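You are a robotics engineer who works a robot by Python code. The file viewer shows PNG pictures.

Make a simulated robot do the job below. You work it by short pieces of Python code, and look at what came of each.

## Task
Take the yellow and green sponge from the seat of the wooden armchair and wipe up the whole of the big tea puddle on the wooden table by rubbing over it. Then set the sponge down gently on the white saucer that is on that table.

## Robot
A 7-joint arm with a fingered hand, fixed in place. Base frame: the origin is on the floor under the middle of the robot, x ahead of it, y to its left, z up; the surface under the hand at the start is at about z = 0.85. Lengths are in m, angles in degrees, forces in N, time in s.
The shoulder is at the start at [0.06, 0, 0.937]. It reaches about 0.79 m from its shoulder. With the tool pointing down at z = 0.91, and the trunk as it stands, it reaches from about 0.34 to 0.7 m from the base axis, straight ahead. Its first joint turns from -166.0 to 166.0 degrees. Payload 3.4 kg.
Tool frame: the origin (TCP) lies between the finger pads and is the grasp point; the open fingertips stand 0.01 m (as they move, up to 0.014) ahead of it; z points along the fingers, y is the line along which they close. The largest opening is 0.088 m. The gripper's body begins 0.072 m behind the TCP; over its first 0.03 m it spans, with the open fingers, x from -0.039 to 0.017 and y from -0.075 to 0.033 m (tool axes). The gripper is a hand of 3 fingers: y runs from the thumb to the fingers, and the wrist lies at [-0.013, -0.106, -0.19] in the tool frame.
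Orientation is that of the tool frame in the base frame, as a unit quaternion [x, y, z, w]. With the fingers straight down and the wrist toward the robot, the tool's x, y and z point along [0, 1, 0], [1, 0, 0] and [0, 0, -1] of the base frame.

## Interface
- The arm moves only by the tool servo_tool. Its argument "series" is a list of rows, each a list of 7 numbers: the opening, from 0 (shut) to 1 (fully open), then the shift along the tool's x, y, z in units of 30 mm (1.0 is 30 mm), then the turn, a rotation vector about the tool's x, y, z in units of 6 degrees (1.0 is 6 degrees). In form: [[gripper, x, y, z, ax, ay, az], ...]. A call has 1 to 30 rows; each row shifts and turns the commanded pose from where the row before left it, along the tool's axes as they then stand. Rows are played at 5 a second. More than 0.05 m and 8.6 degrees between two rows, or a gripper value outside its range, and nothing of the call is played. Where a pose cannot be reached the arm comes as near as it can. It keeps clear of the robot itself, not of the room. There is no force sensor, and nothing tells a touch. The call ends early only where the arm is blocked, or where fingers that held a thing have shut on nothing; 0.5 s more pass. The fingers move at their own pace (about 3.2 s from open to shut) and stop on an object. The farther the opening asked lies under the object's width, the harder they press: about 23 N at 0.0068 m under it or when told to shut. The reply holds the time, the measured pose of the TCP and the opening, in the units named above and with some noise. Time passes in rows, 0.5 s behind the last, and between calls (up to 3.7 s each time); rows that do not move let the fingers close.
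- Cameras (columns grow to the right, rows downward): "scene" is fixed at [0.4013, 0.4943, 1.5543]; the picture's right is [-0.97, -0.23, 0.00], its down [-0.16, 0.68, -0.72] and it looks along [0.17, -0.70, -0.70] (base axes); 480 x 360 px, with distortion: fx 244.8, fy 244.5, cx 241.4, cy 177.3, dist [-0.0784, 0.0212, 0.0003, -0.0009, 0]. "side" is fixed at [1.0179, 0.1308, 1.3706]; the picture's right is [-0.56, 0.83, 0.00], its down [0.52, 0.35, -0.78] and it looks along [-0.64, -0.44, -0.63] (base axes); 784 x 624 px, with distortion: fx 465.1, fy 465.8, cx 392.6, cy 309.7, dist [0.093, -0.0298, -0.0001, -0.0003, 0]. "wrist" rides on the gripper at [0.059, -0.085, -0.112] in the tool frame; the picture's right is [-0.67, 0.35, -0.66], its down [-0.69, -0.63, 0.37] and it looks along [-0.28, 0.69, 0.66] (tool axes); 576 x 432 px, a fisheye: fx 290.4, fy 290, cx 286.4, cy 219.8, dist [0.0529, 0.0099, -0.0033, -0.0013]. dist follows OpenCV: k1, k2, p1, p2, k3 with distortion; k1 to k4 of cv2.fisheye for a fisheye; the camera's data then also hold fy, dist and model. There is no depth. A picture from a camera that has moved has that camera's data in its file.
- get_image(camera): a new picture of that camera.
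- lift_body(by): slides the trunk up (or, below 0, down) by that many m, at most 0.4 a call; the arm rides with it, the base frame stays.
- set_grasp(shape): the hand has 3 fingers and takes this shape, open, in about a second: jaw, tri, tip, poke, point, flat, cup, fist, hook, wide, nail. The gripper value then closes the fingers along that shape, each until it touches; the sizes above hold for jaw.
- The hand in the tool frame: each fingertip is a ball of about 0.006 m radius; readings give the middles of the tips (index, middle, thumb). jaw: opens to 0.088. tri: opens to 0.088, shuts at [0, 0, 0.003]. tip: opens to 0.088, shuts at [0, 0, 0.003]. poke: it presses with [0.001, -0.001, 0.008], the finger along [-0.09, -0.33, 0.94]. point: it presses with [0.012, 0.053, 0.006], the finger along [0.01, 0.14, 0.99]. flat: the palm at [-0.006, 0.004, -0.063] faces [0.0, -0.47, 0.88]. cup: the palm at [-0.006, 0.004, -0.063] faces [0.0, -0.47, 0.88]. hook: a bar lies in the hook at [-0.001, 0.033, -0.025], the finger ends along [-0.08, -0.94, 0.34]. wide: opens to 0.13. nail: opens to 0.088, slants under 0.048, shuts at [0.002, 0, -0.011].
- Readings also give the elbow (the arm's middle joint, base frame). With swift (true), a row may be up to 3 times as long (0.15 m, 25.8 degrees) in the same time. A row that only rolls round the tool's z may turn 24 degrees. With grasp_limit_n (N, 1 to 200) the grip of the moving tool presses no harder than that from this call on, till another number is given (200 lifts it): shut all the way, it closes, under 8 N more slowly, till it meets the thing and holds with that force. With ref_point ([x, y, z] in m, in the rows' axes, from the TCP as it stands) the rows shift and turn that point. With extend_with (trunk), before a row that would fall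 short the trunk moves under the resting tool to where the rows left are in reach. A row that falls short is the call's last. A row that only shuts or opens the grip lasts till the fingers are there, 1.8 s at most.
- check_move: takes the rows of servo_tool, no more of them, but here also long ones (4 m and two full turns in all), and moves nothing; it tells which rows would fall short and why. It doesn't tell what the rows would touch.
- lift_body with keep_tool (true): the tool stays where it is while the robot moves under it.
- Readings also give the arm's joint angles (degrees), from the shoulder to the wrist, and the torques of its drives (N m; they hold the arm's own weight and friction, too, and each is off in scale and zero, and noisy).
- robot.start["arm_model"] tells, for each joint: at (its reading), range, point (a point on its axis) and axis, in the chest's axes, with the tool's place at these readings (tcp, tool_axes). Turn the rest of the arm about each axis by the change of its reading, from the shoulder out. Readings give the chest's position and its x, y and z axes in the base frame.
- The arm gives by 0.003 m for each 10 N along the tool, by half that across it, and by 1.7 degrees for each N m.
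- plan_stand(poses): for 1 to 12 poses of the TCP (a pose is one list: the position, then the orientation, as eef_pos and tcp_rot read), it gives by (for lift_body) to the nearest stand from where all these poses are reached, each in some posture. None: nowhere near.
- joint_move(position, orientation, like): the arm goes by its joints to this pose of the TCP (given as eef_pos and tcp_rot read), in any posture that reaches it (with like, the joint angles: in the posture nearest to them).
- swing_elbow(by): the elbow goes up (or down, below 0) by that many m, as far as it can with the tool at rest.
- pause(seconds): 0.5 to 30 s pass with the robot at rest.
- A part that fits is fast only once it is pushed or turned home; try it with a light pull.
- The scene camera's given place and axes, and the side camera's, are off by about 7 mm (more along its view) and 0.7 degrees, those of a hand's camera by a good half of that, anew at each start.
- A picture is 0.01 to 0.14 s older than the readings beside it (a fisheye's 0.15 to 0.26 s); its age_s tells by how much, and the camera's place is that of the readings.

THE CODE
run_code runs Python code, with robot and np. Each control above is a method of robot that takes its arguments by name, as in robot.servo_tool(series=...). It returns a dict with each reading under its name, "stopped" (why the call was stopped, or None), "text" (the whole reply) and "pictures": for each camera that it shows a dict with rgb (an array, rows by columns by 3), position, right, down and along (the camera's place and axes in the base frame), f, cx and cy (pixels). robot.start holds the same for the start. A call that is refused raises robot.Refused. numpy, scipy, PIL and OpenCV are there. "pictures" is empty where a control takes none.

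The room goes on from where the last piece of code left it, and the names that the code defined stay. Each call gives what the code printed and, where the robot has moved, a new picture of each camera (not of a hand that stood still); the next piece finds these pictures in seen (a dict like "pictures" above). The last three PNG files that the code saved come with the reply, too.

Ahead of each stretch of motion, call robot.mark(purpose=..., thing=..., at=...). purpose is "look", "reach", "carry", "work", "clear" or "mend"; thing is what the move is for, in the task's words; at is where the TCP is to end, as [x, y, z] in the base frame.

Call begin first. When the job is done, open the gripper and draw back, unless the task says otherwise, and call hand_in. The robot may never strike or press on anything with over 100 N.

Request:
begin()

```text
The code runs in /workdir/runs/start0.
time_s: 0.0
eef_pos: [0.1809, -0.4127, 1.1212]
tcp_rot: [0.707, 0.707, 0.0, 0.0]
width: 0.0878
shape: jaw
fingertips: [[0.0049, 0.0494, 0.0021], [-0.0097, 0.0502, 0.0025], [0.0003, -0.0505, 0.0007]]
joint angles: [88.8, 30.1, 2.3, 34.1, 38.1, 108.8, -71.9]
joint torques: [0.36, -9.08, -0.51, -3.52, 0.29, -0.22, 0.06]
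elbow: [0.0643, -0.1588, 1.1428]
trunk travel left (down, up): [-0.41, 0.18]
chest position: [-0.0013, -0.001, 0.9368]
chest axes: [[1.0, 0.0002, 0.0009], [-0.0002, 1.0, 0.0002], [-0.0009, -0.0002, 1.0]]
at 0 s; pictures: scene, wrist, side
```

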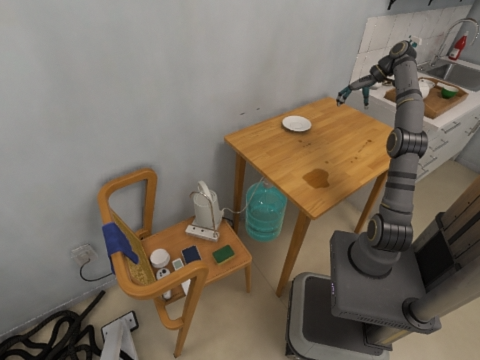

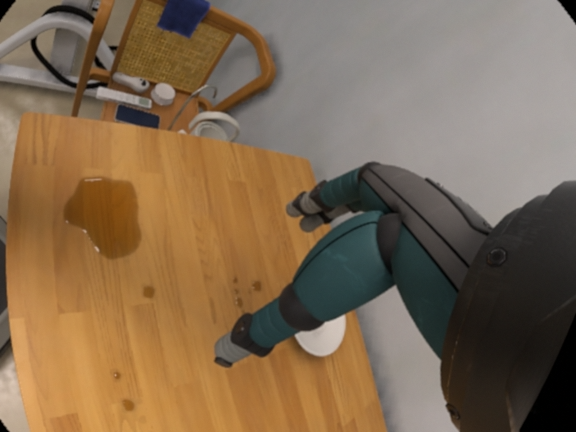

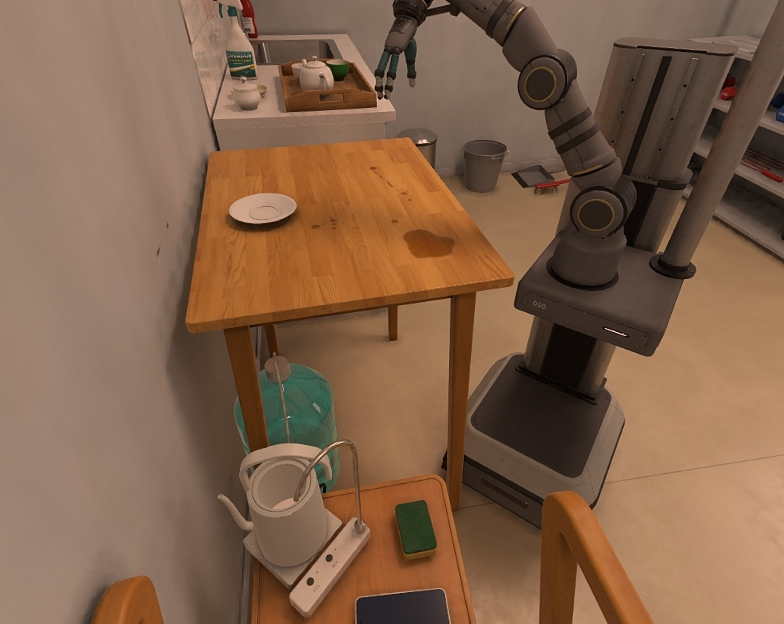

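```python
import numpy as np, cv2
from PIL import Image
s=robot.start
for k,v in s.items():
    if k not in('pictures',): print(k, v)
for c,p in s['pictures'].items():
    print(c,{k:(v if k!='rgb' else v.shape) for k,v in p.items()})
def crop(p,box,z,name):
    im=Image.fromarray(np.array(p['rgb'],dtype=np.uint8)).crop(box)
    im=im.resize((im.width*z,im.height*z),Image.BICUBIC); im.save(name)
P=s['pictures']
crop(P['scene'],(80,140,320,340),5,'a.png')
crop(P['side'],(200,400,660,624),3,'b.png')
crop(P['side'],(170,110,540,350),3,'c.png')
```

```text
stopped None
text time_s: 0.0
eef_pos: [0.1809, -0.4127, 1.1212]
tcp_rot: [0.707, 0.707, 0.0, 0.0]
width: 0.0878
shape: jaw
fingertips: [[0.0049, 0.0494, 0.0021], [-0.0097, 0.0502, 0.0025], [0.0003, -0.0505, 0.0007]]
joint angles: [88.8, 30.1, 2.3, 34.1, 38.1, 108.8, -71.9]
joint torques: [0.36, -9.08, -0.51, -3.52, 0.29, -0.22, 0.06]
elbow: [0.0643, -0.1588, 1.1428]
trunk travel left (down, up): [-0.41, 0.18]
chest position: [-0.0013, -0.001, 0.9368]
chest axes: [[1.0, 0.0002, 0.0009], [-0.0002, 1.0, 0.0002], [-0.0009, -0.0002, 1.0]]
time_s 0.0
eef_pos [0.1809, -0.4127, 1.1212]
tcp_rot [0.707, 0.707, 0.0, 0.0]
width 0.0878
shape jaw
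fingertips [[0.0049, 0.0494, 0.0021], [-0.0097, 0.0502, 0.0025], [0.0003, -0.0505, 0.0007]]
joint angles [88.8, 30.1, 2.3, 34.1, 38.1, 108.8, -71.9]
joint torques [0.36, -9.08, -0.51, -3.52, 0.29, -0.22, 0.06]
elbow [0.0643, -0.1588, 1.1428]
trunk travel left (down, up) [-0.41, 0.18]
chest position [-0.0013, -0.001, 0.9368]
chest axes [[1.0, 0.0002, 0.0009], [-0.0002, 1.0, 0.0002], [-0.0009, -0.0002, 1.0]]
arm_model {'at': [88.82, 30.11, 2.33, 34.12, 38.1, 108.83, -71.87], 'range': [[-164.0, 164.0], [-84.0, 118.0], [-147.0, 147.0], [2.0, 147.0], [-164.0, 164.0], [-115.0, 115.0], [-172.0, 172.0]], 'point': [[0.0607, 0.0002, -0.1532], [0.0608, 0.0002, 0.0003], [0.0617, -0.0389, 0.0679], [0.0657, -0.1599, 0.2084], [0.0684, -0.2344, 0.2825], [0.0772, -0.4244, 0.3744], [0.1192, -0.4244, 0.3184]], 'axis': [[-0.0009, -0.0002, -1.0], [0.9998, 0.0205, -0.0009], [0.011, -0.5014, 0.8652], [0.9983, 0.0557, 0.0195], [0.0417, -0.8994, 0.4352], [0.7598, 0.3114, 0.5707], [0.6006, -0.0001, -0.7995]], 'slides': [False, False, False, False, False, False, False], 'tcp': [0.1828, -0.4117, 0.1844], 'tool_axes': [[-0.0002, 1.0, -0.0002], [1.0, 0.0002, -0.0015], [-0.0015, -0.0002, -1.0]]}
scene {'position': array([0.4013, 0.4943, 1.5543]), 'right': array([-0.9729, -0.2314,  0.    ]), 'down': array([-0.1617,  0.6799, -0.7153]), 'along': array([ 0.1655, -0.6959, -0.6988]), 'f': 244.8, 'cx': 241.4, 'cy': 177.3, 'fy': 244.5, 'dist': array([-0.0784,  0.0212,  0.0003, -0.0009,  0.    ]), 'model': 'radial', 'age_s': 0.07, 'rgb': (360, 480, 3)}
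wrist {'position': array([ 0.0954, -0.3536,  1.2332]), 'right': array([ 0.3486, -0.6696,  0.6558]), 'down': array([-0.6288, -0.686 , -0.3662]), 'along': array([ 0.6951, -0.2847, -0.6602]), 'f': 290.4, 'cx': 286.4, 'cy': 219.8, 'fy': 290.0, 'dist': array([ 0.0529,  0.0099, -0.0033, -0.0013]), 'model': 'fisheye', 'age_s': 0.214, 'rgb': (432, 576, 3)}
side {'position': array([1.0179, 0.1308, 1.3706]), 'right': array([-0.5622,  0.827 ,  0.    ]), 'down': array([ 0.5177,  0.3519, -0.7798]), 'along': array([-0.6449, -0.4385, -0.626 ]), 'f': 465.1, 'cx': 392.6, 'cy': 309.7, 'fy': 465.8, 'dist': array([ 0.093 , -0.0298, -0.0001, -0.0003,  0.    ]), 'model': 'radial', 'age_s': 0.095, 'rgb': (624, 784, 3)}
at 0 s; pictures: a.png, b.png, c.png
```

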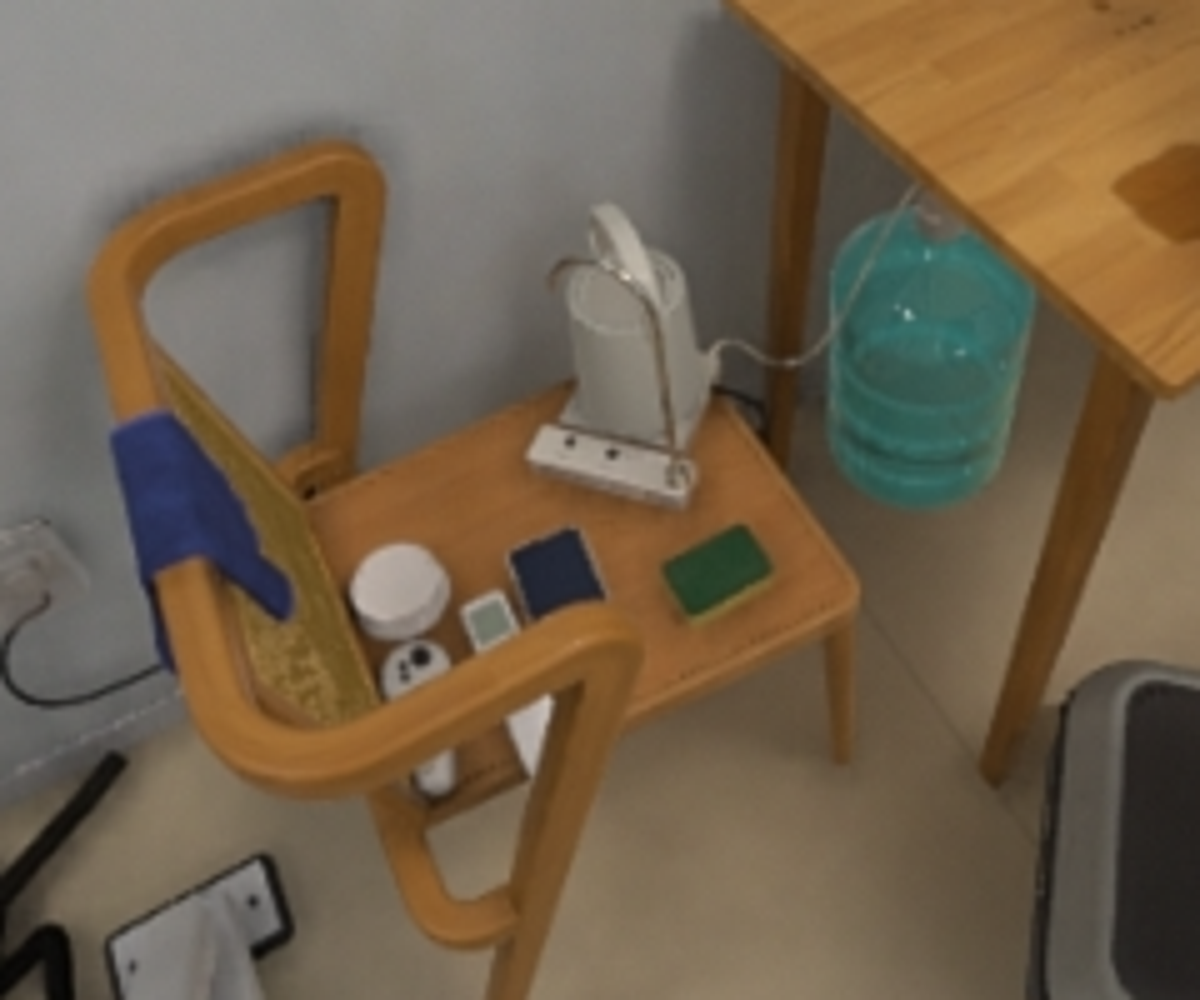

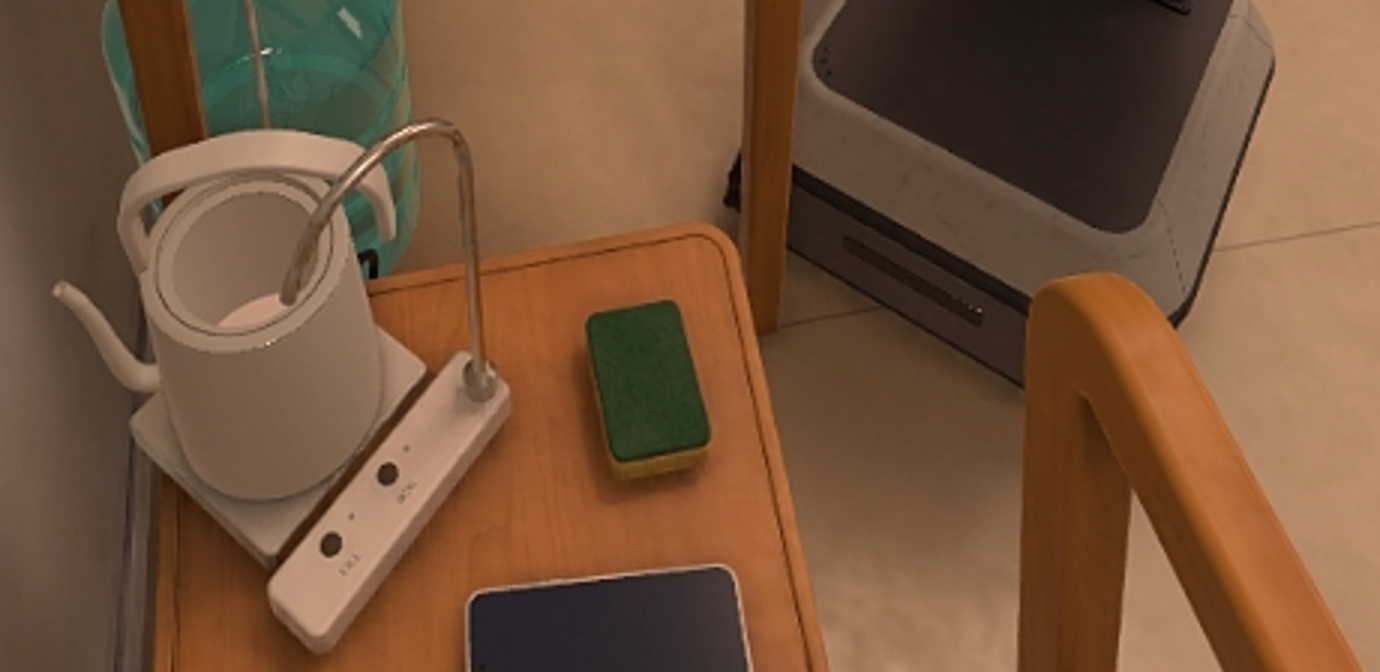

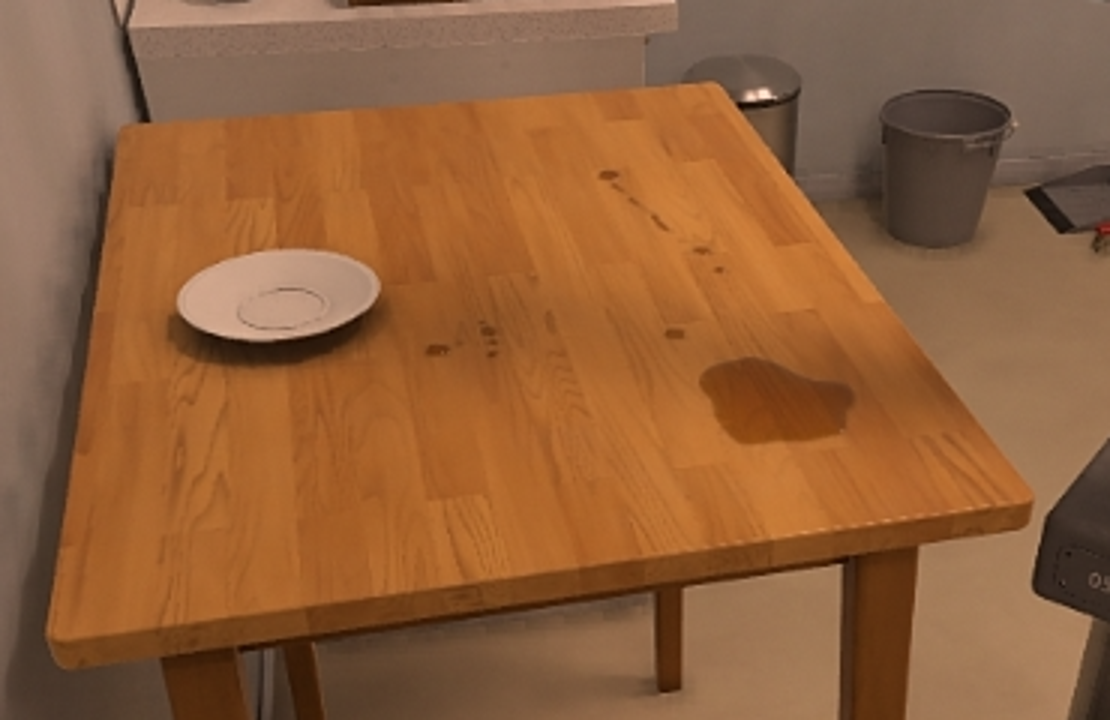

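```python
from scipy.spatial.transform import Rotation as Rot, Slerp
from scipy.optimize import least_squares
def camR(p):
    R=np.array([p['right'],p['down'],p['along']]).T
    u,_,vt=np.linalg.svd(R); return u@vt
def K(p): return np.array([[p['f'],0,p['cx']],[0,p['fy'],p['cy']],[0,0,1.]])
def ray(p,uv):
    uv=np.array(uv,float).reshape(-1,1,2)
    if p['model']=='fisheye':
        x=(uv[:,0,0]-p['cx'])/p['f']; y=(uv[:,0,1]-p['cy'])/p['fy']; r=np.hypot(x,y); t=r.copy(); k=p['dist']
        for _ in range(20): t=r/(1+k[0]*t**2+k[1]*t**4+k[2]*t**6+k[3]*t**8)
        d=np.c_[x/r*np.sin(t),y/r*np.sin(t),np.cos(t)]
    else:
        n=cv2.undistortPointsIter(uv,K(p),np.array(p['dist']),None,None,(3,100,1e-9))[:,0]
        d=np.c_[n,np.ones(len(n))]
    d=d@camR(p).T
    return d/np.linalg.norm(d,axis=1,keepdims=True)
def proj(p,X):
    c=(np.array(X,float).reshape(-1,3)-p['position'])@camR(p)
    if p['model']=='fisheye':
        r=np.hypot(c[:,0],c[:,1]); t=np.arctan2(r,c[:,2]); k=p['dist']
        td=t*(1+k[0]*t**2+k[1]*t**4+k[2]*t**6+k[3]*t**8)
        return np.c_[p['f']*td*c[:,0]/r+p['cx'],p['fy']*td*c[:,1]/r+p['cy']]
    x=c[:,0]/c[:,2]; y=c[:,1]/c[:,2]; r2=x*x+y*y; k1,k2,p1,p2,k3=p['dist']
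    g=1+k1*r2+k2*r2**2+k3*r2**3
    xd=x*g+2*p1*x*y+p2*(r2+2*x*x); yd=y*g+p1*(r2+2*y*y)+2*p2*x*y
    return np.c_[p['f']*xd+p['cx'],p['fy']*yd+p['cy']]
def onz(p,uv,z):
    d=ray(p,uv); t=(z-p['position'][2])/d[:,2]
    return p['position']+d*t[:,None]
def tri(obs):
    A=np.zeros((3,3));b=np.zeros(3);L=[]
    for p,uv in obs:
        d=ray(p,uv)[0]; M=np.eye(3)-np.outer(d,d); A+=M; b+=M@p['position']; L.append((M,p['position']))
    X=np.linalg.solve(A,b)
    return X,[round(float(np.linalg.norm(M@(X-o))),4) for M,o in L]
np.set_printoptions(precision=4,suppress=True,linewidth=150)
def avg(cam,n=6):
    ps=[robot.get_image(camera=cam)['pictures'][cam] for _ in range(n)]
    p=dict(ps[-1]); p['rgb']=np.mean([q['rgb'].astype(float) for q in ps],0).round().astype(np.uint8)
    for k in('position','right','down','along'): p[k]=np.mean([q[k] for q in ps],0)
    return p
from PIL import ImageDraw
def zoom(p,box,z,name=None,pts=None,step=10,gain=1.0):
    a=np.clip(np.array(p['rgb'],float)*gain,0,255).astype(np.uint8)
    im=Image.fromarray(a).crop(box)
    im=im.resize((im.width*z,im.height*z),Image.BICUBIC); d=ImageDraw.Draw(im)
    for u in range((box[0]//step+1)*step,box[2],step):
        x=(u-box[0]+.5)*z; d.line([x,0,x,8],fill='yellow'); d.text((x+2,8),str(u),fill='yellow')
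    for v in range((box[1]//step+1)*step,box[3],step):
        y=(v-box[1]+.5)*z; d.line([0,y,8,y],fill='yellow'); d.text((10,y-4),str(v),fill='yellow')
    if pts is not None:
        for u,v in pts:
            x=(u-box[0]+.5)*z;y=(v-box[1]+.5)*z; d.ellipse([x-2,y-2,x+2,y+2],fill='red')
    if name: im.save(name)
    return im
A0={c:avg(c,3) for c in('scene','side','wrist')}
print(robot.get_image(camera='scene')['text'])
zoom(A0['scene'],(200,230,260,280),16,'a.png',gain=1.4)
zoom(A0['side'],(375,465,475,575),9,'b.png',gain=1.4)
zoom(A0['scene'],(215,85,405,230),6,'c.png',gain=1.2)
```

```text
taken
at 0 s; pictures: a.png, b.png, c.png
```

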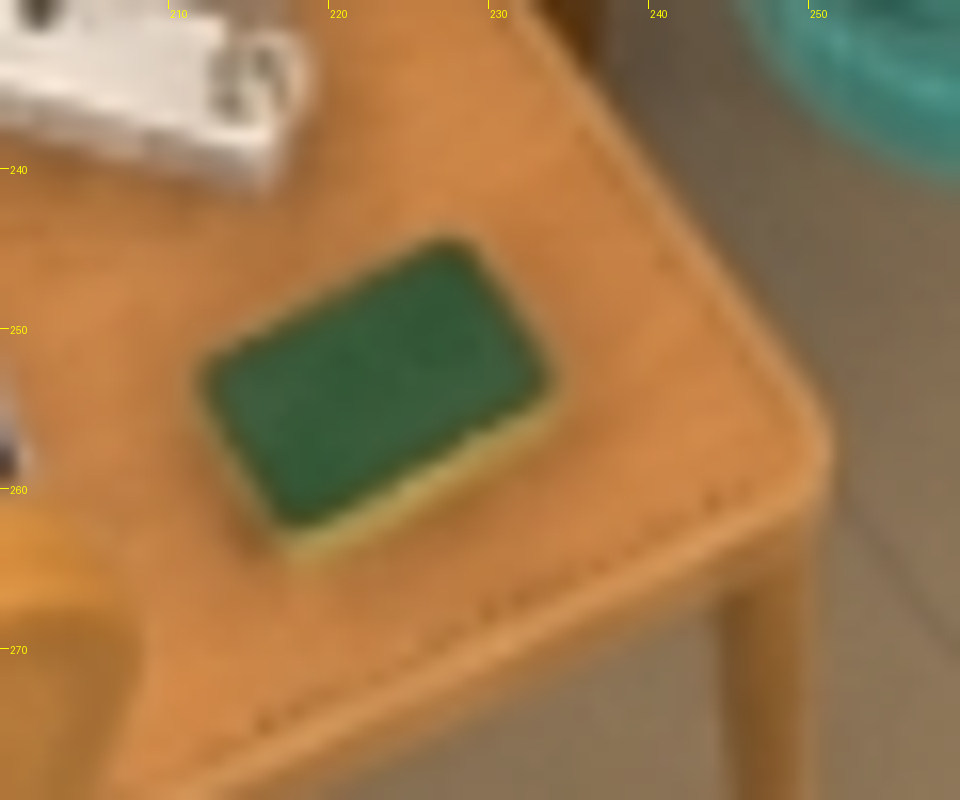

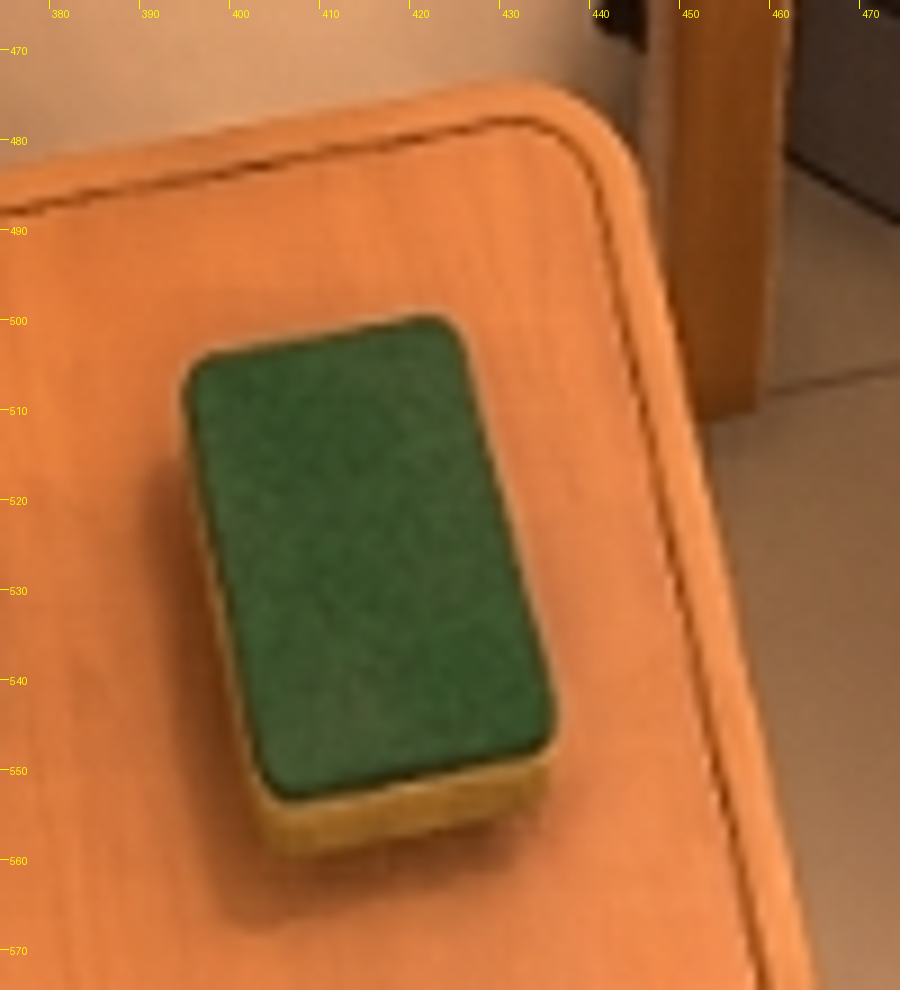

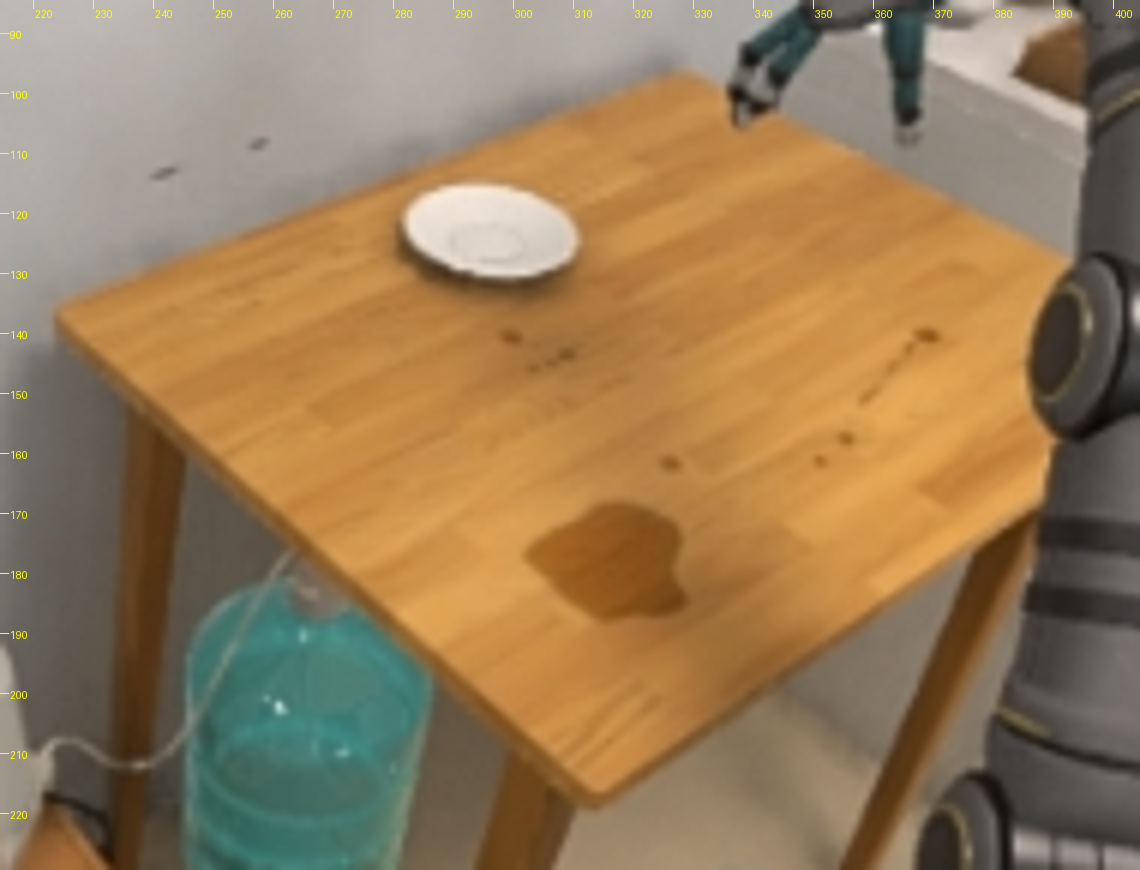

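```python
zoom(A0['side'],(280,150,530,300),5,'a.png',gain=1.3)
zoom(A0['wrist'],(0,90,360,432),3,'b.png',gain=1.2,step=20)
im1=zoom(A0['side'],(360,30,440,110),8,gain=1.5)
im2=zoom(A0['scene'],(330,75,380,115),14,gain=1.3)
im=Image.new('RGB',(im1.width+im2.width,640)); im.paste(im1,(0,0)); im.paste(im2,(im1.width,0)); im.save('c.png')
R0=Rot.from_quat(s['tcp_rot']); tips=np.array(s['eef_pos'])+R0.apply(s['fingertips'])
for c in A0: print(c,proj(A0[c],tips))
```

```text
scene [[340.91   104.5805]
 [340.421  102.8761]
 [368.068  107.1676]]
side [[391.2052  98.8227]
 [384.6841  97.9104]
 [416.9636  85.9845]]
wrist [[299.7545 210.5993]
 [314.3468 225.5986]
 [234.344  358.5136]]
at 0 s; pictures: a.png, b.png, c.png
```

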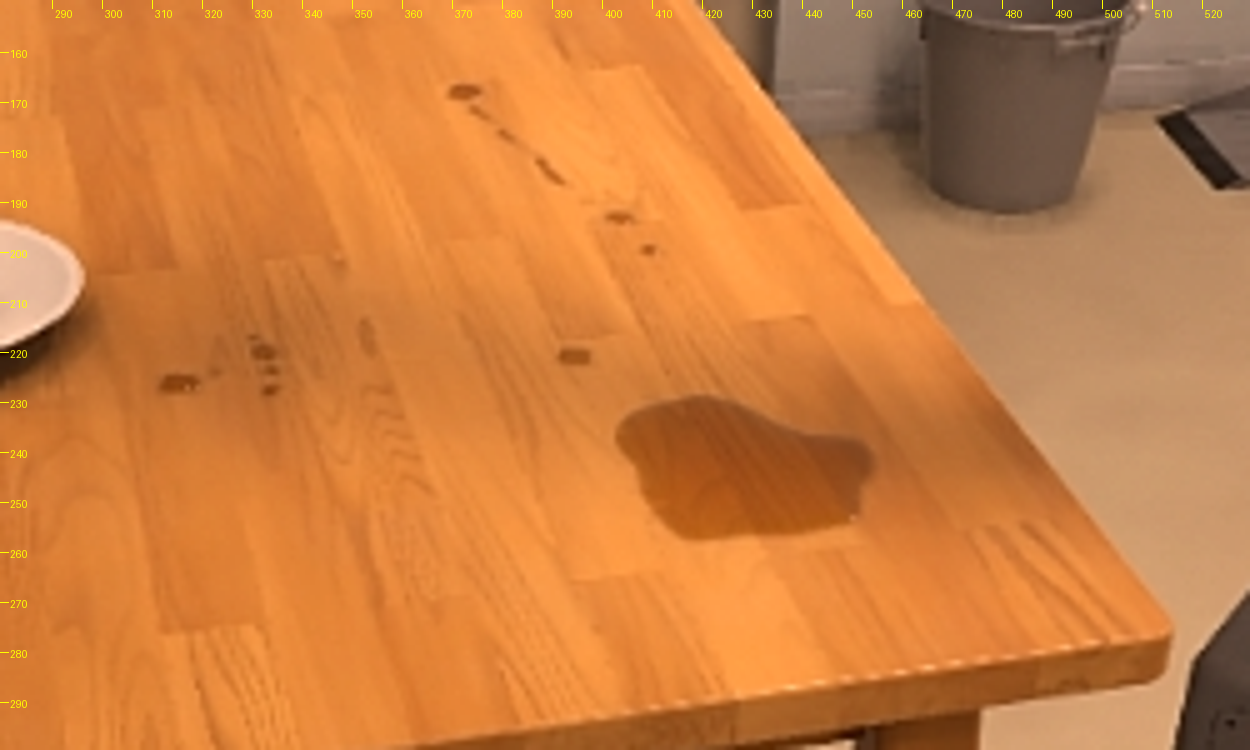

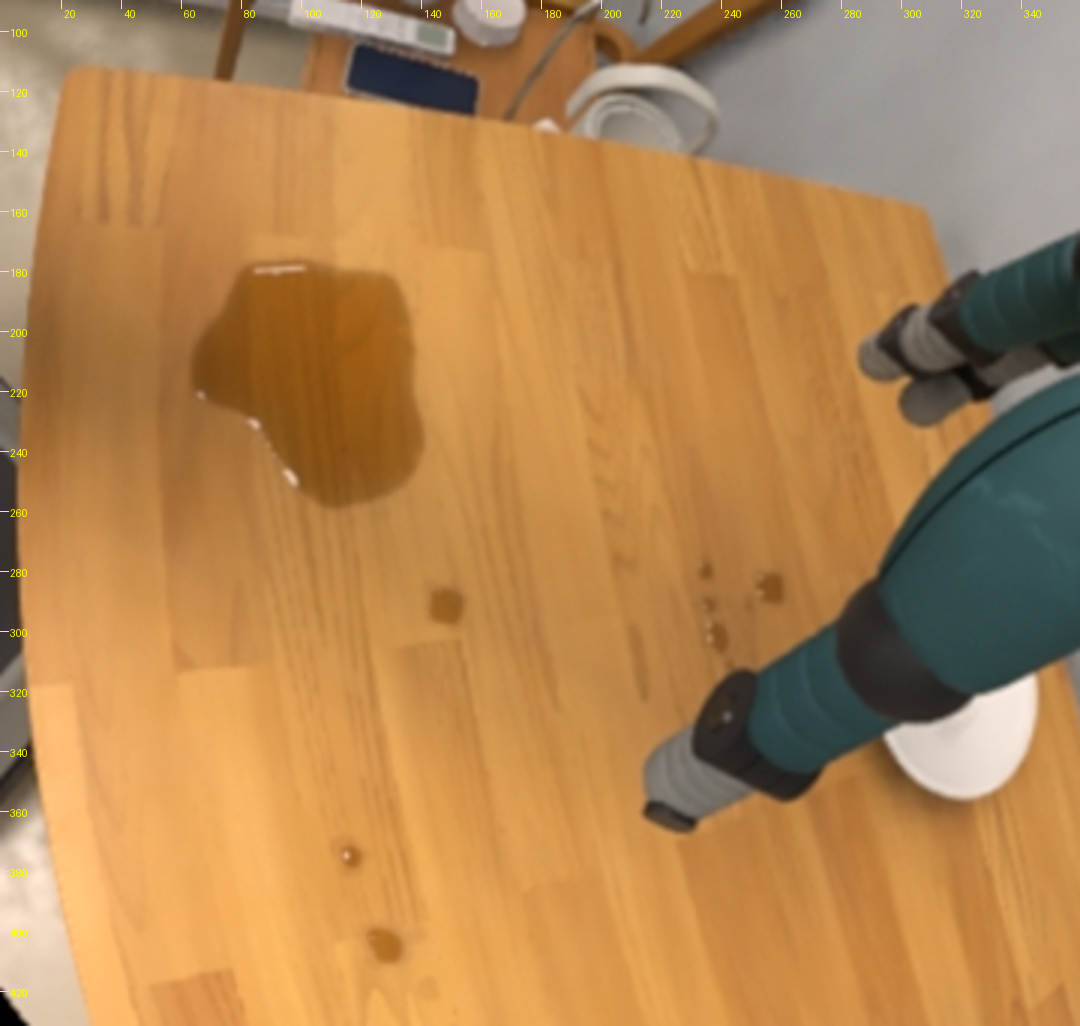

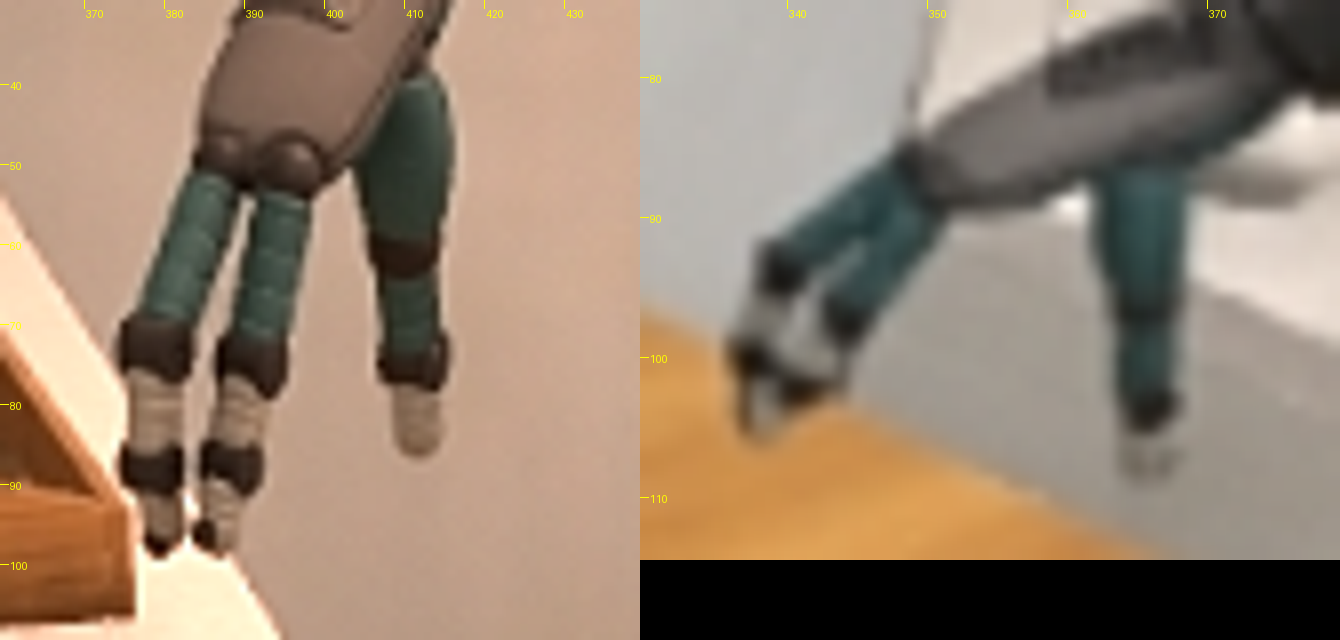

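```python
def corr(p,x):
    # x: 3 shift + 3 rot in camera axes
    q=dict(p); R=camR(p); q['position']=p['position']+R@x[:3]; R2=R@Rot.from_rotvec(x[3:]).as_matrix()
    q['right'],q['down'],q['along']=R2.T; return q
views={'scene':('scene',A0['scene']),'side':('side',A0['side']),'w0':('wrist',A0['wrist'])}
known=[('side',tips[0],(386.6,95.8),1),('side',tips[1],(379.9,95.5),1),('side',tips[2],(411.6,83.6),1),
 ('scene',tips[0],(338.2,104.0),1),('scene',tips[2],(365.8,107),1),
 ('w0',tips[0],(294,208.5),2),('w0',tips[1],(308.3,223.3),2),('w0',tips[2],(226.5,353.5),3)]
pts={'d1':{'side':(394.4,220.8),'scene':(326.3,161.7),'w0':(148.2,291.5)},
'd2':{'side':(315.1,226.1),'scene':(299.7,140.6),'w0':(255.7,285.4)},
'd3':{'side':(332.2,219.9),'scene':(309.1,143.5),'w0':(238,301.5)},
'd4':{'side':(409.3,199.3),'scene':(351.3,161.3),'w0':(116.2,374.7)},
'd5':{'side':(403.3,192.9),'scene':(355.6,157.6),'w0':(127.8,404.5)},
'd6':{'side':(372.4,167.9),'scene':(368.9,140.3)},
'sTL':{'side':(394,504.5),'scene':(228.2,243.3)},'sTR':{'side':(425.3,498.7),'scene':(234.8,253.3)},
'sBR':{'side':(437.5,547),'scene':(217.7,263.0)},'sBL':{'side':(403.3,553.3),'scene':(211,252.7)},
'm1':{'side':(158,253),'scene':(241.8,113.3)},'m2':{'side':(167,226),'scene':(257.6,108.4)},
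'sau':{'side':(264,212.5),'scene':(295.7,125.1)},
}
groups={'table':['d1','d2','d3','d4','d5','d6'],'sp':['sTL','sTR','sBR','sBL']}
cams=['scene','side','wrist']
def BA(verbose=True):
    names=list(pts)
    X0=np.array([tri([(views[v][1],uv) for v,uv in pts[n].items()])[0] for n in names])
    def res(x):
        C={c:x[6*i:6*i+6] for i,c in enumerate(cams)}; X=dict(zip(names,x[18:].reshape(-1,3)))
        V={v:corr(p,C[c]) for v,(c,p) in views.items()}; r=[]
        for c in cams:
            k=.55 if c=='wrist' else 1
            r+=list(C[c][:3]/(np.array([.005,.005,.008])*k))+list(C[c][3:]/np.radians(.5*k))
        for v,Xk,uv,sg in known: r+=list((proj(V[v],Xk)[0]-uv)/sg)
        for n in names:
            for v,uv in pts[n].items(): r+=list((proj(V[v],X[n])[0]-uv)/(1.0 if v[0]=='w' else .5))
        for g in groups.values():
            z=np.array([X[n][2] for n in g]); r+=list((z-z.mean())/.0005)
        return np.array(r)
    o=least_squares(res,np.r_[np.zeros(18),X0.ravel()],x_scale=.01)
    cov=np.linalg.inv(o.jac.T@o.jac); sd=np.sqrt(np.diag(cov))
    C={c:o.x[6*i:6*i+6] for i,c in enumerate(cams)}; X=dict(zip(names,o.x[18:].reshape(-1,3)))
    if verbose:
        print('cost',o.cost,len(o.fun)-len(o.x),np.abs(o.fun).max())
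        for c in cams: print(c,C[c][:3],np.degrees(C[c][3:]))
        for i,n in enumerate(names): print(n,X[n],sd[18+3*i:21+3*i],X0[i])
    return C,X
C,X=BA()
sp=np.array([X[n] for n in groups['sp']]); print(sp.mean(0),[np.linalg.norm(sp[i]-sp[(i+1)%4]) for i in range(4)])
```

```text
cost 8.288099641284226 49 1.497686048602281
scene [ 0.0031 -0.0001  0.012 ] [0.3258 0.4636 0.3448]
side [ 0.0031  0.0007 -0.0105] [-0.4815  0.3752  0.0299]
wrist [ 0.0034  0.0009 -0.0037] [-0.0646  0.0379 -0.035 ]
d1 [ 0.2145 -0.3984  0.8507] [0.0017 0.0016 0.002 ] [ 0.2192 -0.3997  0.8521]
d2 [ 0.3375 -0.5323  0.8507] [0.0019 0.0021 0.0021] [ 0.3435 -0.5324  0.851 ]
d3 [ 0.2929 -0.5189  0.8507] [0.0018 0.002  0.0021] [ 0.2984 -0.5191  0.8513]
d4 [ 0.1035 -0.4274  0.8508] [0.0019 0.0016 0.0021] [ 0.109  -0.4282  0.854 ]
d5 [ 0.0811 -0.4593  0.8508] [0.002  0.0017 0.0021] [ 0.087  -0.4598  0.854 ]
d6 [-0.0027 -0.6174  0.8508] [0.003  0.0031 0.0021] [ 0.0066 -0.6204  0.8552]
sTL [ 0.6074 -0.1337  0.4567] [0.004  0.0038 0.0059] [ 0.6106 -0.1328  0.4621]
sTR [ 0.561  -0.0869  0.4567] [0.004  0.0037 0.0059] [ 0.5642 -0.0871  0.4614]
sBR [ 0.6293 -0.0195  0.4566] [0.0041 0.0038 0.0059] [ 0.6305 -0.0203  0.4582]
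sBL [ 0.6755 -0.0669  0.4566] [0.0041 0.0039 0.0059] [ 0.6779 -0.0651  0.4606]
m1 [ 0.6498 -0.6254  0.9073] [0.0034 0.005  0.0035] [ 0.66   -0.6068  0.9199]
m2 [ 0.5791 -0.6967  0.9075] [0.0034 0.0054 0.0035] [ 0.5908 -0.6785  0.9192]
sau [ 0.3667 -0.6614  0.8579] [0.0034 0.0046 0.0034] [ 0.379  -0.6525  0.8659]
[ 0.6183 -0.0767  0.4566] [np.float64(0.06588149200374908), np.float64(0.0959102822461496), np.float64(0.06611573495591007), np.float64(0.09534148360077596)]
at 0 s; pictures: none, as the robot has not moved
```

```python
V={c:corr(A0[c],C[c]) for c in cams}
def ortho(p,z,x0,x1,y0,y1,res=.001,gain=1.3,grid=.05):
    # picture: x to the right, y up
    xs=np.arange(x0,x1,res); ys=np.arange(y1,y0,-res); gx,gy=np.meshgrid(xs,ys)
    uv=proj(p,np.c_[gx.ravel(),gy.ravel(),np.full(gx.size,z)]).astype(np.float32)
    a=cv2.remap(np.ascontiguousarray(p['rgb']),uv[:,0].reshape(gx.shape),uv[:,1].reshape(gx.shape),cv2.INTER_CUBIC)
    if grid is None: return a
    im=Image.fromarray(np.clip(a*gain,0,255).astype(np.uint8)); d=ImageDraw.Draw(im)
    for x in np.arange(np.ceil(x0/grid)*grid,x1,grid):
        d.text(((x-x0)/res+2,2),'%.2f'%x,fill='cyan')
        for y in np.arange(np.ceil(y0/grid)*grid,y1,grid):
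            u=(x-x0)/res;v=(y1-y)/res; d.line([u-3,v,u+3,v],fill='cyan'); d.line([u,v-3,u,v+3],fill='cyan')
    for y in np.arange(np.ceil(y0/grid)*grid,y1,grid): d.text((2,(y1-y)/res),'%.2f'%y,fill='cyan')
    return im
def hcat(ims,name):
    im=Image.new('RGB',(sum(i.width for i in ims),max(i.height for i in ims))); x=0
    for i in ims: im.paste(i,(x,0)); x+=i.width
    im.save(name)
zt=.8507
hcat([ortho(V[c],zt,.12,.38,-.43,-.15,.0005) for c in cams],'a.png')
hcat([ortho(V[c],zt,-.3,.9,-1.1,.3,.002,grid=.1) for c in ('scene','side')],'b.png')
hcat([ortho(V[c],.428,.4,1.0,-.45,.25,.001,grid=.1) for c in ('scene','side')],'c.png')
T=lambda a,b: tri([(V['scene'],a),(V['side'],b)])
print('table corner near',T((313.5,217),(514,276)))
print('table corner wall',T((223.5,136),(186,323)))
print('armrest front top',T((202,265),(563,497)))
print('faucet base',T((215.7,234.5),(360,527)))
print('faucet top',T((206,197),(345,441)))
print('kettle handle top',T((203,185),(285,447)))
print('seat corner',T((250.5,257.5),(441,476.5)))
# sponge height
e=onz(V['side'],[(421,550)],.4566)[0]
for h in(.02,.025,.03,.035): print(h,proj(V['side'],e-[0,0,h]))
```

```text
table corner near (array([ 0.2649, -0.0814,  0.8471]), [0.0013, 0.0013])
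table corner wall (array([ 0.7127, -0.4913,  0.8478]), [0.001, 0.001])
armrest front top (array([0.6112, 0.1436, 0.7715]), [0.0013, 0.0013])
faucet base (array([ 0.6831, -0.1643,  0.4616]), [0.0019, 0.0019])
faucet top (array([ 0.7018, -0.1631,  0.7553]), [0.0021, 0.0021])
kettle handle top (array([ 0.7493, -0.2499,  0.7298]), [0.0007, 0.0007])
seat corner (array([ 0.4852, -0.0916,  0.4346]), [0.0023, 0.0023])
0.02 [[420.587  554.9393]]
0.025 [[420.4854 556.1543]]
0.03 [[420.3846 557.3614]]
0.035 [[420.2844 558.5608]]
at 0 s; pictures: a.png, b.png, c.png
```

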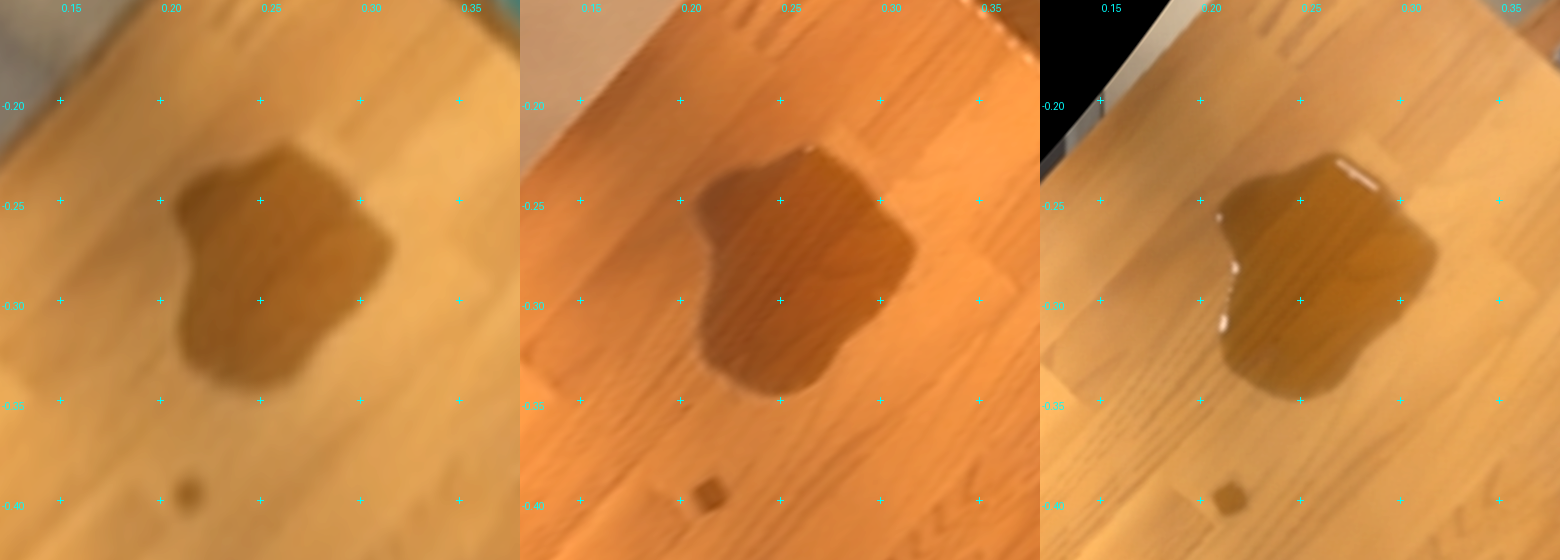

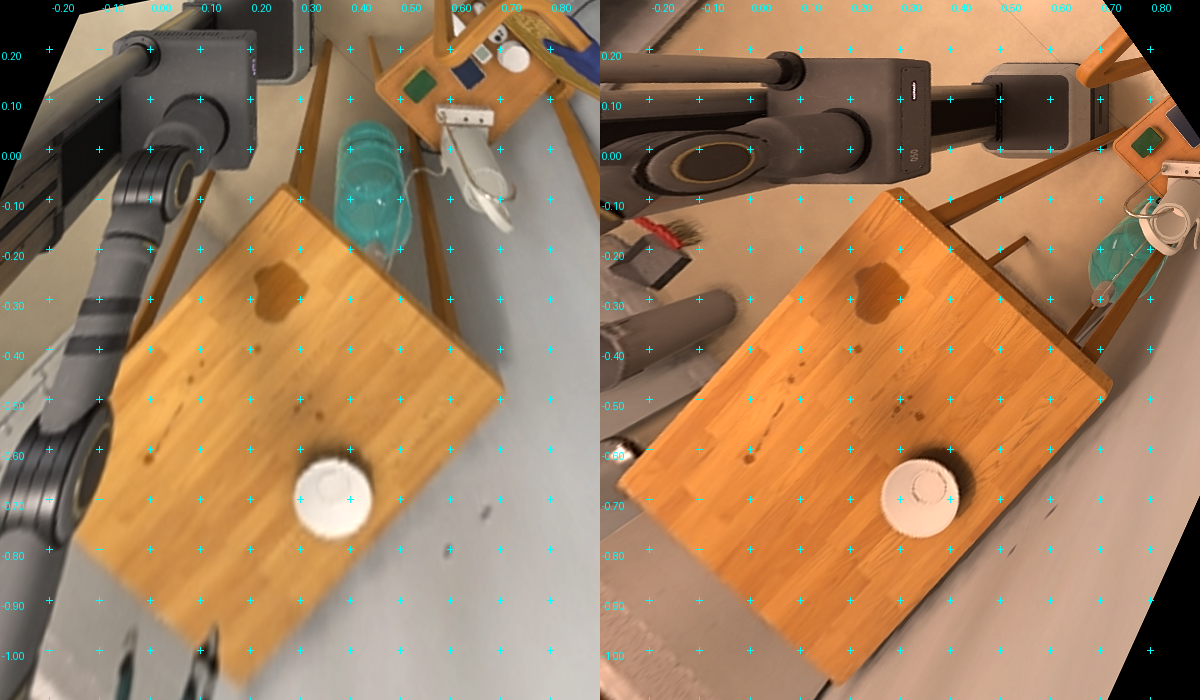

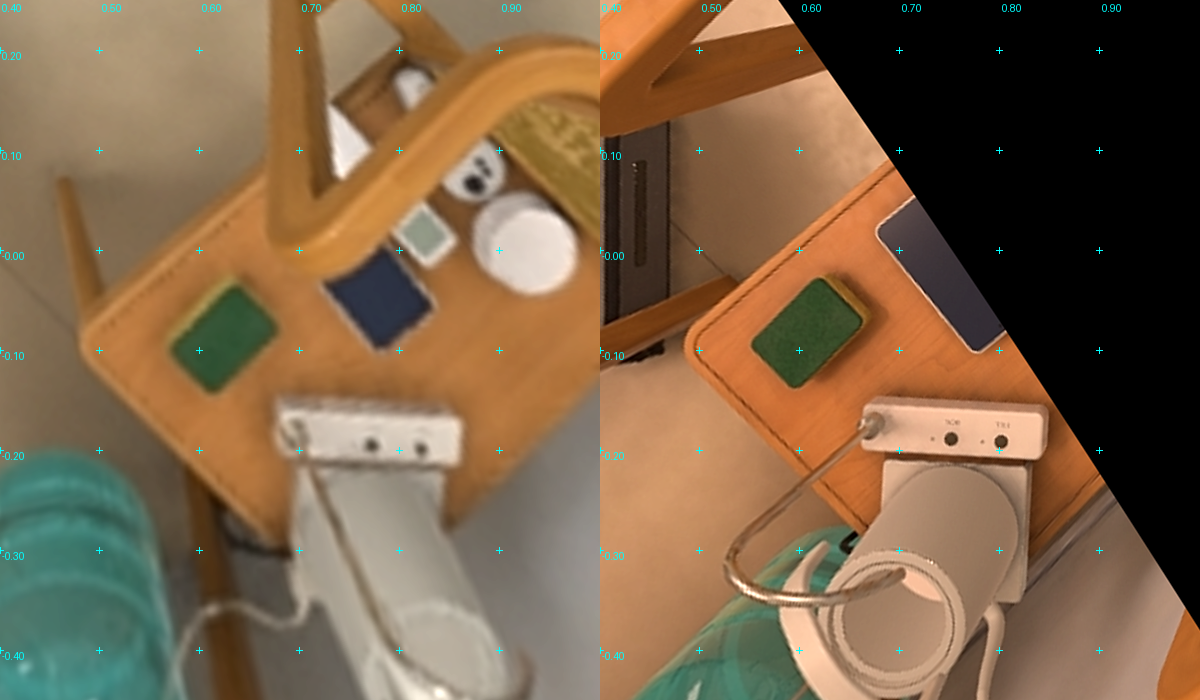

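```python
M=s['arm_model']; q0=np.array(M['at']); PT=np.array(M['point']); AX=np.array(M['axis']); AX/=np.linalg.norm(AX,axis=1,keepdims=True); RG=np.array(M['range'])
chest0=np.array(s['chest position']); CA=np.array(s['chest axes']).T
def fk(q,dz=0.):
    R=np.eye(3); t=np.zeros(3); P=[];A=[]
    for i in range(7):
        P.append(R@PT[i]+t); A.append(R@AX[i])
        Ri=Rot.from_rotvec(AX[i]*np.radians(q[i]-q0[i])).as_matrix()
        t=t+R@(PT[i]-Ri@PT[i]); R=R@Ri
    c=chest0+[0,0,dz]
    return CA@(R@np.array(M['tcp'])+t)+c, CA@R@np.array(M['tool_axes']).T, np.array(P)@CA.T+c, np.array(A)@CA.T
print(fk(q0)[:2])
def Rdown(yaw):
    a=np.radians(yaw); y=np.array([np.cos(a),np.sin(a),0]); z=np.array([0,0,-1.])
    return Rot.from_matrix(np.c_[np.cross(y,z),y,z])
def ik(p,R,qi,dz=0.,ey=None,w=1e-4):
    def f(q):
        t,Rm,P,A=fk(q,dz)
        r=list(t-p)+list(.3*(Rot.from_matrix(Rm)*R.inv()).as_rotvec())+list(w*np.radians(q-qi))
        if ey is not None: r.append(.1*(P[3][1]-ey))
        return r
    o=least_squares(f,np.clip(qi,RG[:,0]+.1,RG[:,1]-.1),bounds=(RG[:,0],RG[:,1]),xtol=1e-10,ftol=1e-12,gtol=1e-14)
    return o.x,np.linalg.norm(o.fun[:6])
G=np.array([.6183,-.0767,.447]); Rg=Rdown(-45.4)
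for dz in(0,-.05,-.1,-.15,-.2,-.3):
    for ey in(0,.06,.1):
        q,e=ik(G,Rg,np.array([0,70,0,60,0,30,0.]),dz,ey); t,_,Pj,_=fk(q,dz)
        print(dz,ey,q.round(0),round(e,4),Pj[3],Pj[5])
pose=lambda p,R:[float(v) for v in list(p)+list(R.as_quat())]
print(robot.plan_stand(poses=[pose(G,Rg),pose(G+[0,0,.2],Rg)])['text'])
print(robot.plan_stand(poses=[pose(G,Rg),pose([.26,-.28,.87],Rg),pose([.2,-.22,.87],Rg),pose([.367,-.66,.88],Rdown(-60))])['text'])
def rows_between(p0,R0,p1,R1,g):
    return [float(g)]+[float(v) for v in R0.inv().apply(np.array(p1)-p0)/.03]+[float(v) for v in np.degrees((R0.inv()*R1).as_rotvec())/6]
p0=np.array(s['eef_pos'])
r=robot.check_move(series=[rows_between(p0,R0,[.58,-.08,.98],Rg,1),rows_between(np.array([.58,-.08,.98]),Rg,G+[0,0,.15],Rg,1),rows_between(G+[0,0,.15],Rg,G,Rg,1)])
print(r)
```

```text
(array([ 0.1814, -0.4127,  1.1213]), array([[-0.0004,  1.    , -0.0006],
       [ 1.    ,  0.0004, -0.    ],
       [-0.    , -0.0006, -1.    ]]))
0 0 [ -1. 102.  -5.  38. -59.  26.  99.] 0.0 [0.3077 0.     0.8511] [ 0.5349 -0.0102  0.6368]
0 0.06 [-22. 118. -72.  38.  63.  27.  49.] 0.0001 [0.28   0.0549 0.8058] [ 0.5348 -0.0101  0.6368]
0 0.1 [-23. 118. -72.  39.  64.  27.  48.] 0.0011 [0.2794 0.0573 0.8058] [ 0.5338 -0.01    0.6372]
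-0.05 0 [ -1.  87.  -3.  56. -68.  25. 107.] 0.0 [0.3212 0.     0.8646] [ 0.5348 -0.0102  0.6368]
-0.05 0.06 [-18.  93. -35.  56.   1.  16.  69.] 0.0 [0.3113 0.06   0.8435] [ 0.5349 -0.0101  0.6368]
-0.05 0.1 [-32. 114. -75.  56.  84.  31.  30.] 0.0 [0.2756 0.0971 0.7745] [ 0.5349 -0.0101  0.6368]
-0.1 0 [ -0.  77.  -3.  66. -69.  25. 107.] 0.0 [0.3208 0.     0.8642] [ 0.5348 -0.0102  0.6368]
-0.1 0.06 [-17.  81. -29.  66. -14.  15.  75.] 0.0 [0.3148 0.06   0.8473] [ 0.5349 -0.0102  0.6368]
-0.1 0.1 [-28.  91. -50.  66.  48.  19.  34.] 0.0 [0.3008 0.1    0.812 ] [ 0.5349 -0.0102  0.6368]
-0.15 0 [ -0.  67.  -2.  74. -65.  26. 103.] 0.0 [0.3129 0.     0.8565] [ 0.5348 -0.0102  0.6368]
-0.15 0.06 [-17.  71. -28.  74. -17.  16.  74.] 0.0 [0.3092 0.06   0.8413] [ 0.5349 -0.0101  0.6368]
-0.15 0.1 [-28.  79. -46.  74.  36.  18.  36.] 0.0 [0.3008 0.1    0.8121] [ 0.5349 -0.0102  0.6368]
-0.2 0 [ -1.  59.  -2.  79. -59.  27.  96.] 0.0 [0.3    0.     0.8427] [ 0.5349 -0.0102  0.6368]
-0.2 0.06 [-18.  63. -28.  79. -15.  19.  68.] 0.0 [0.2982 0.06   0.8284] [ 0.5349 -0.0101  0.6368]
-0.2 0.1 [-29.  70. -46.  79.  30.  20.  37.] 0.0 [0.2934 0.1    0.8016] [ 0.5349 -0.0102  0.6368]
-0.3 0 [ -1.  45.  -2.  83. -46.  33.  80.] 0.0 [0.2673 0.     0.7978] [ 0.5349 -0.0102  0.6368]
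-0.3 0.06 [-21.  49. -32.  83.  -8.  27.  56.] 0.0 [0.2685 0.06   0.7842] [ 0.5349 -0.0101  0.6368]
-0.3 0.1 [-32.  57. -51.  83.  25.  29.  34.] 0.0 [0.2692 0.1    0.759 ] [ 0.5349 -0.0102  0.6368]
by: -0.2
by: None
{'stopped': None, 'text': 'every row is in reach\nfingertips at the last pose, as now bent (base frame): [[0.657, -0.107, 0.445], [0.647, -0.118, 0.444], [0.584, -0.04, 0.446]]', 'every row is in reach': '', 'fingertips at the last pose, as now bent (base frame)': [[0.657, -0.107, 0.445], [0.647, -0.118, 0.444], [0.584, -0.04, 0.446]], 'pictures': {}}
at 0 s; pictures: scene, wrist, side
```

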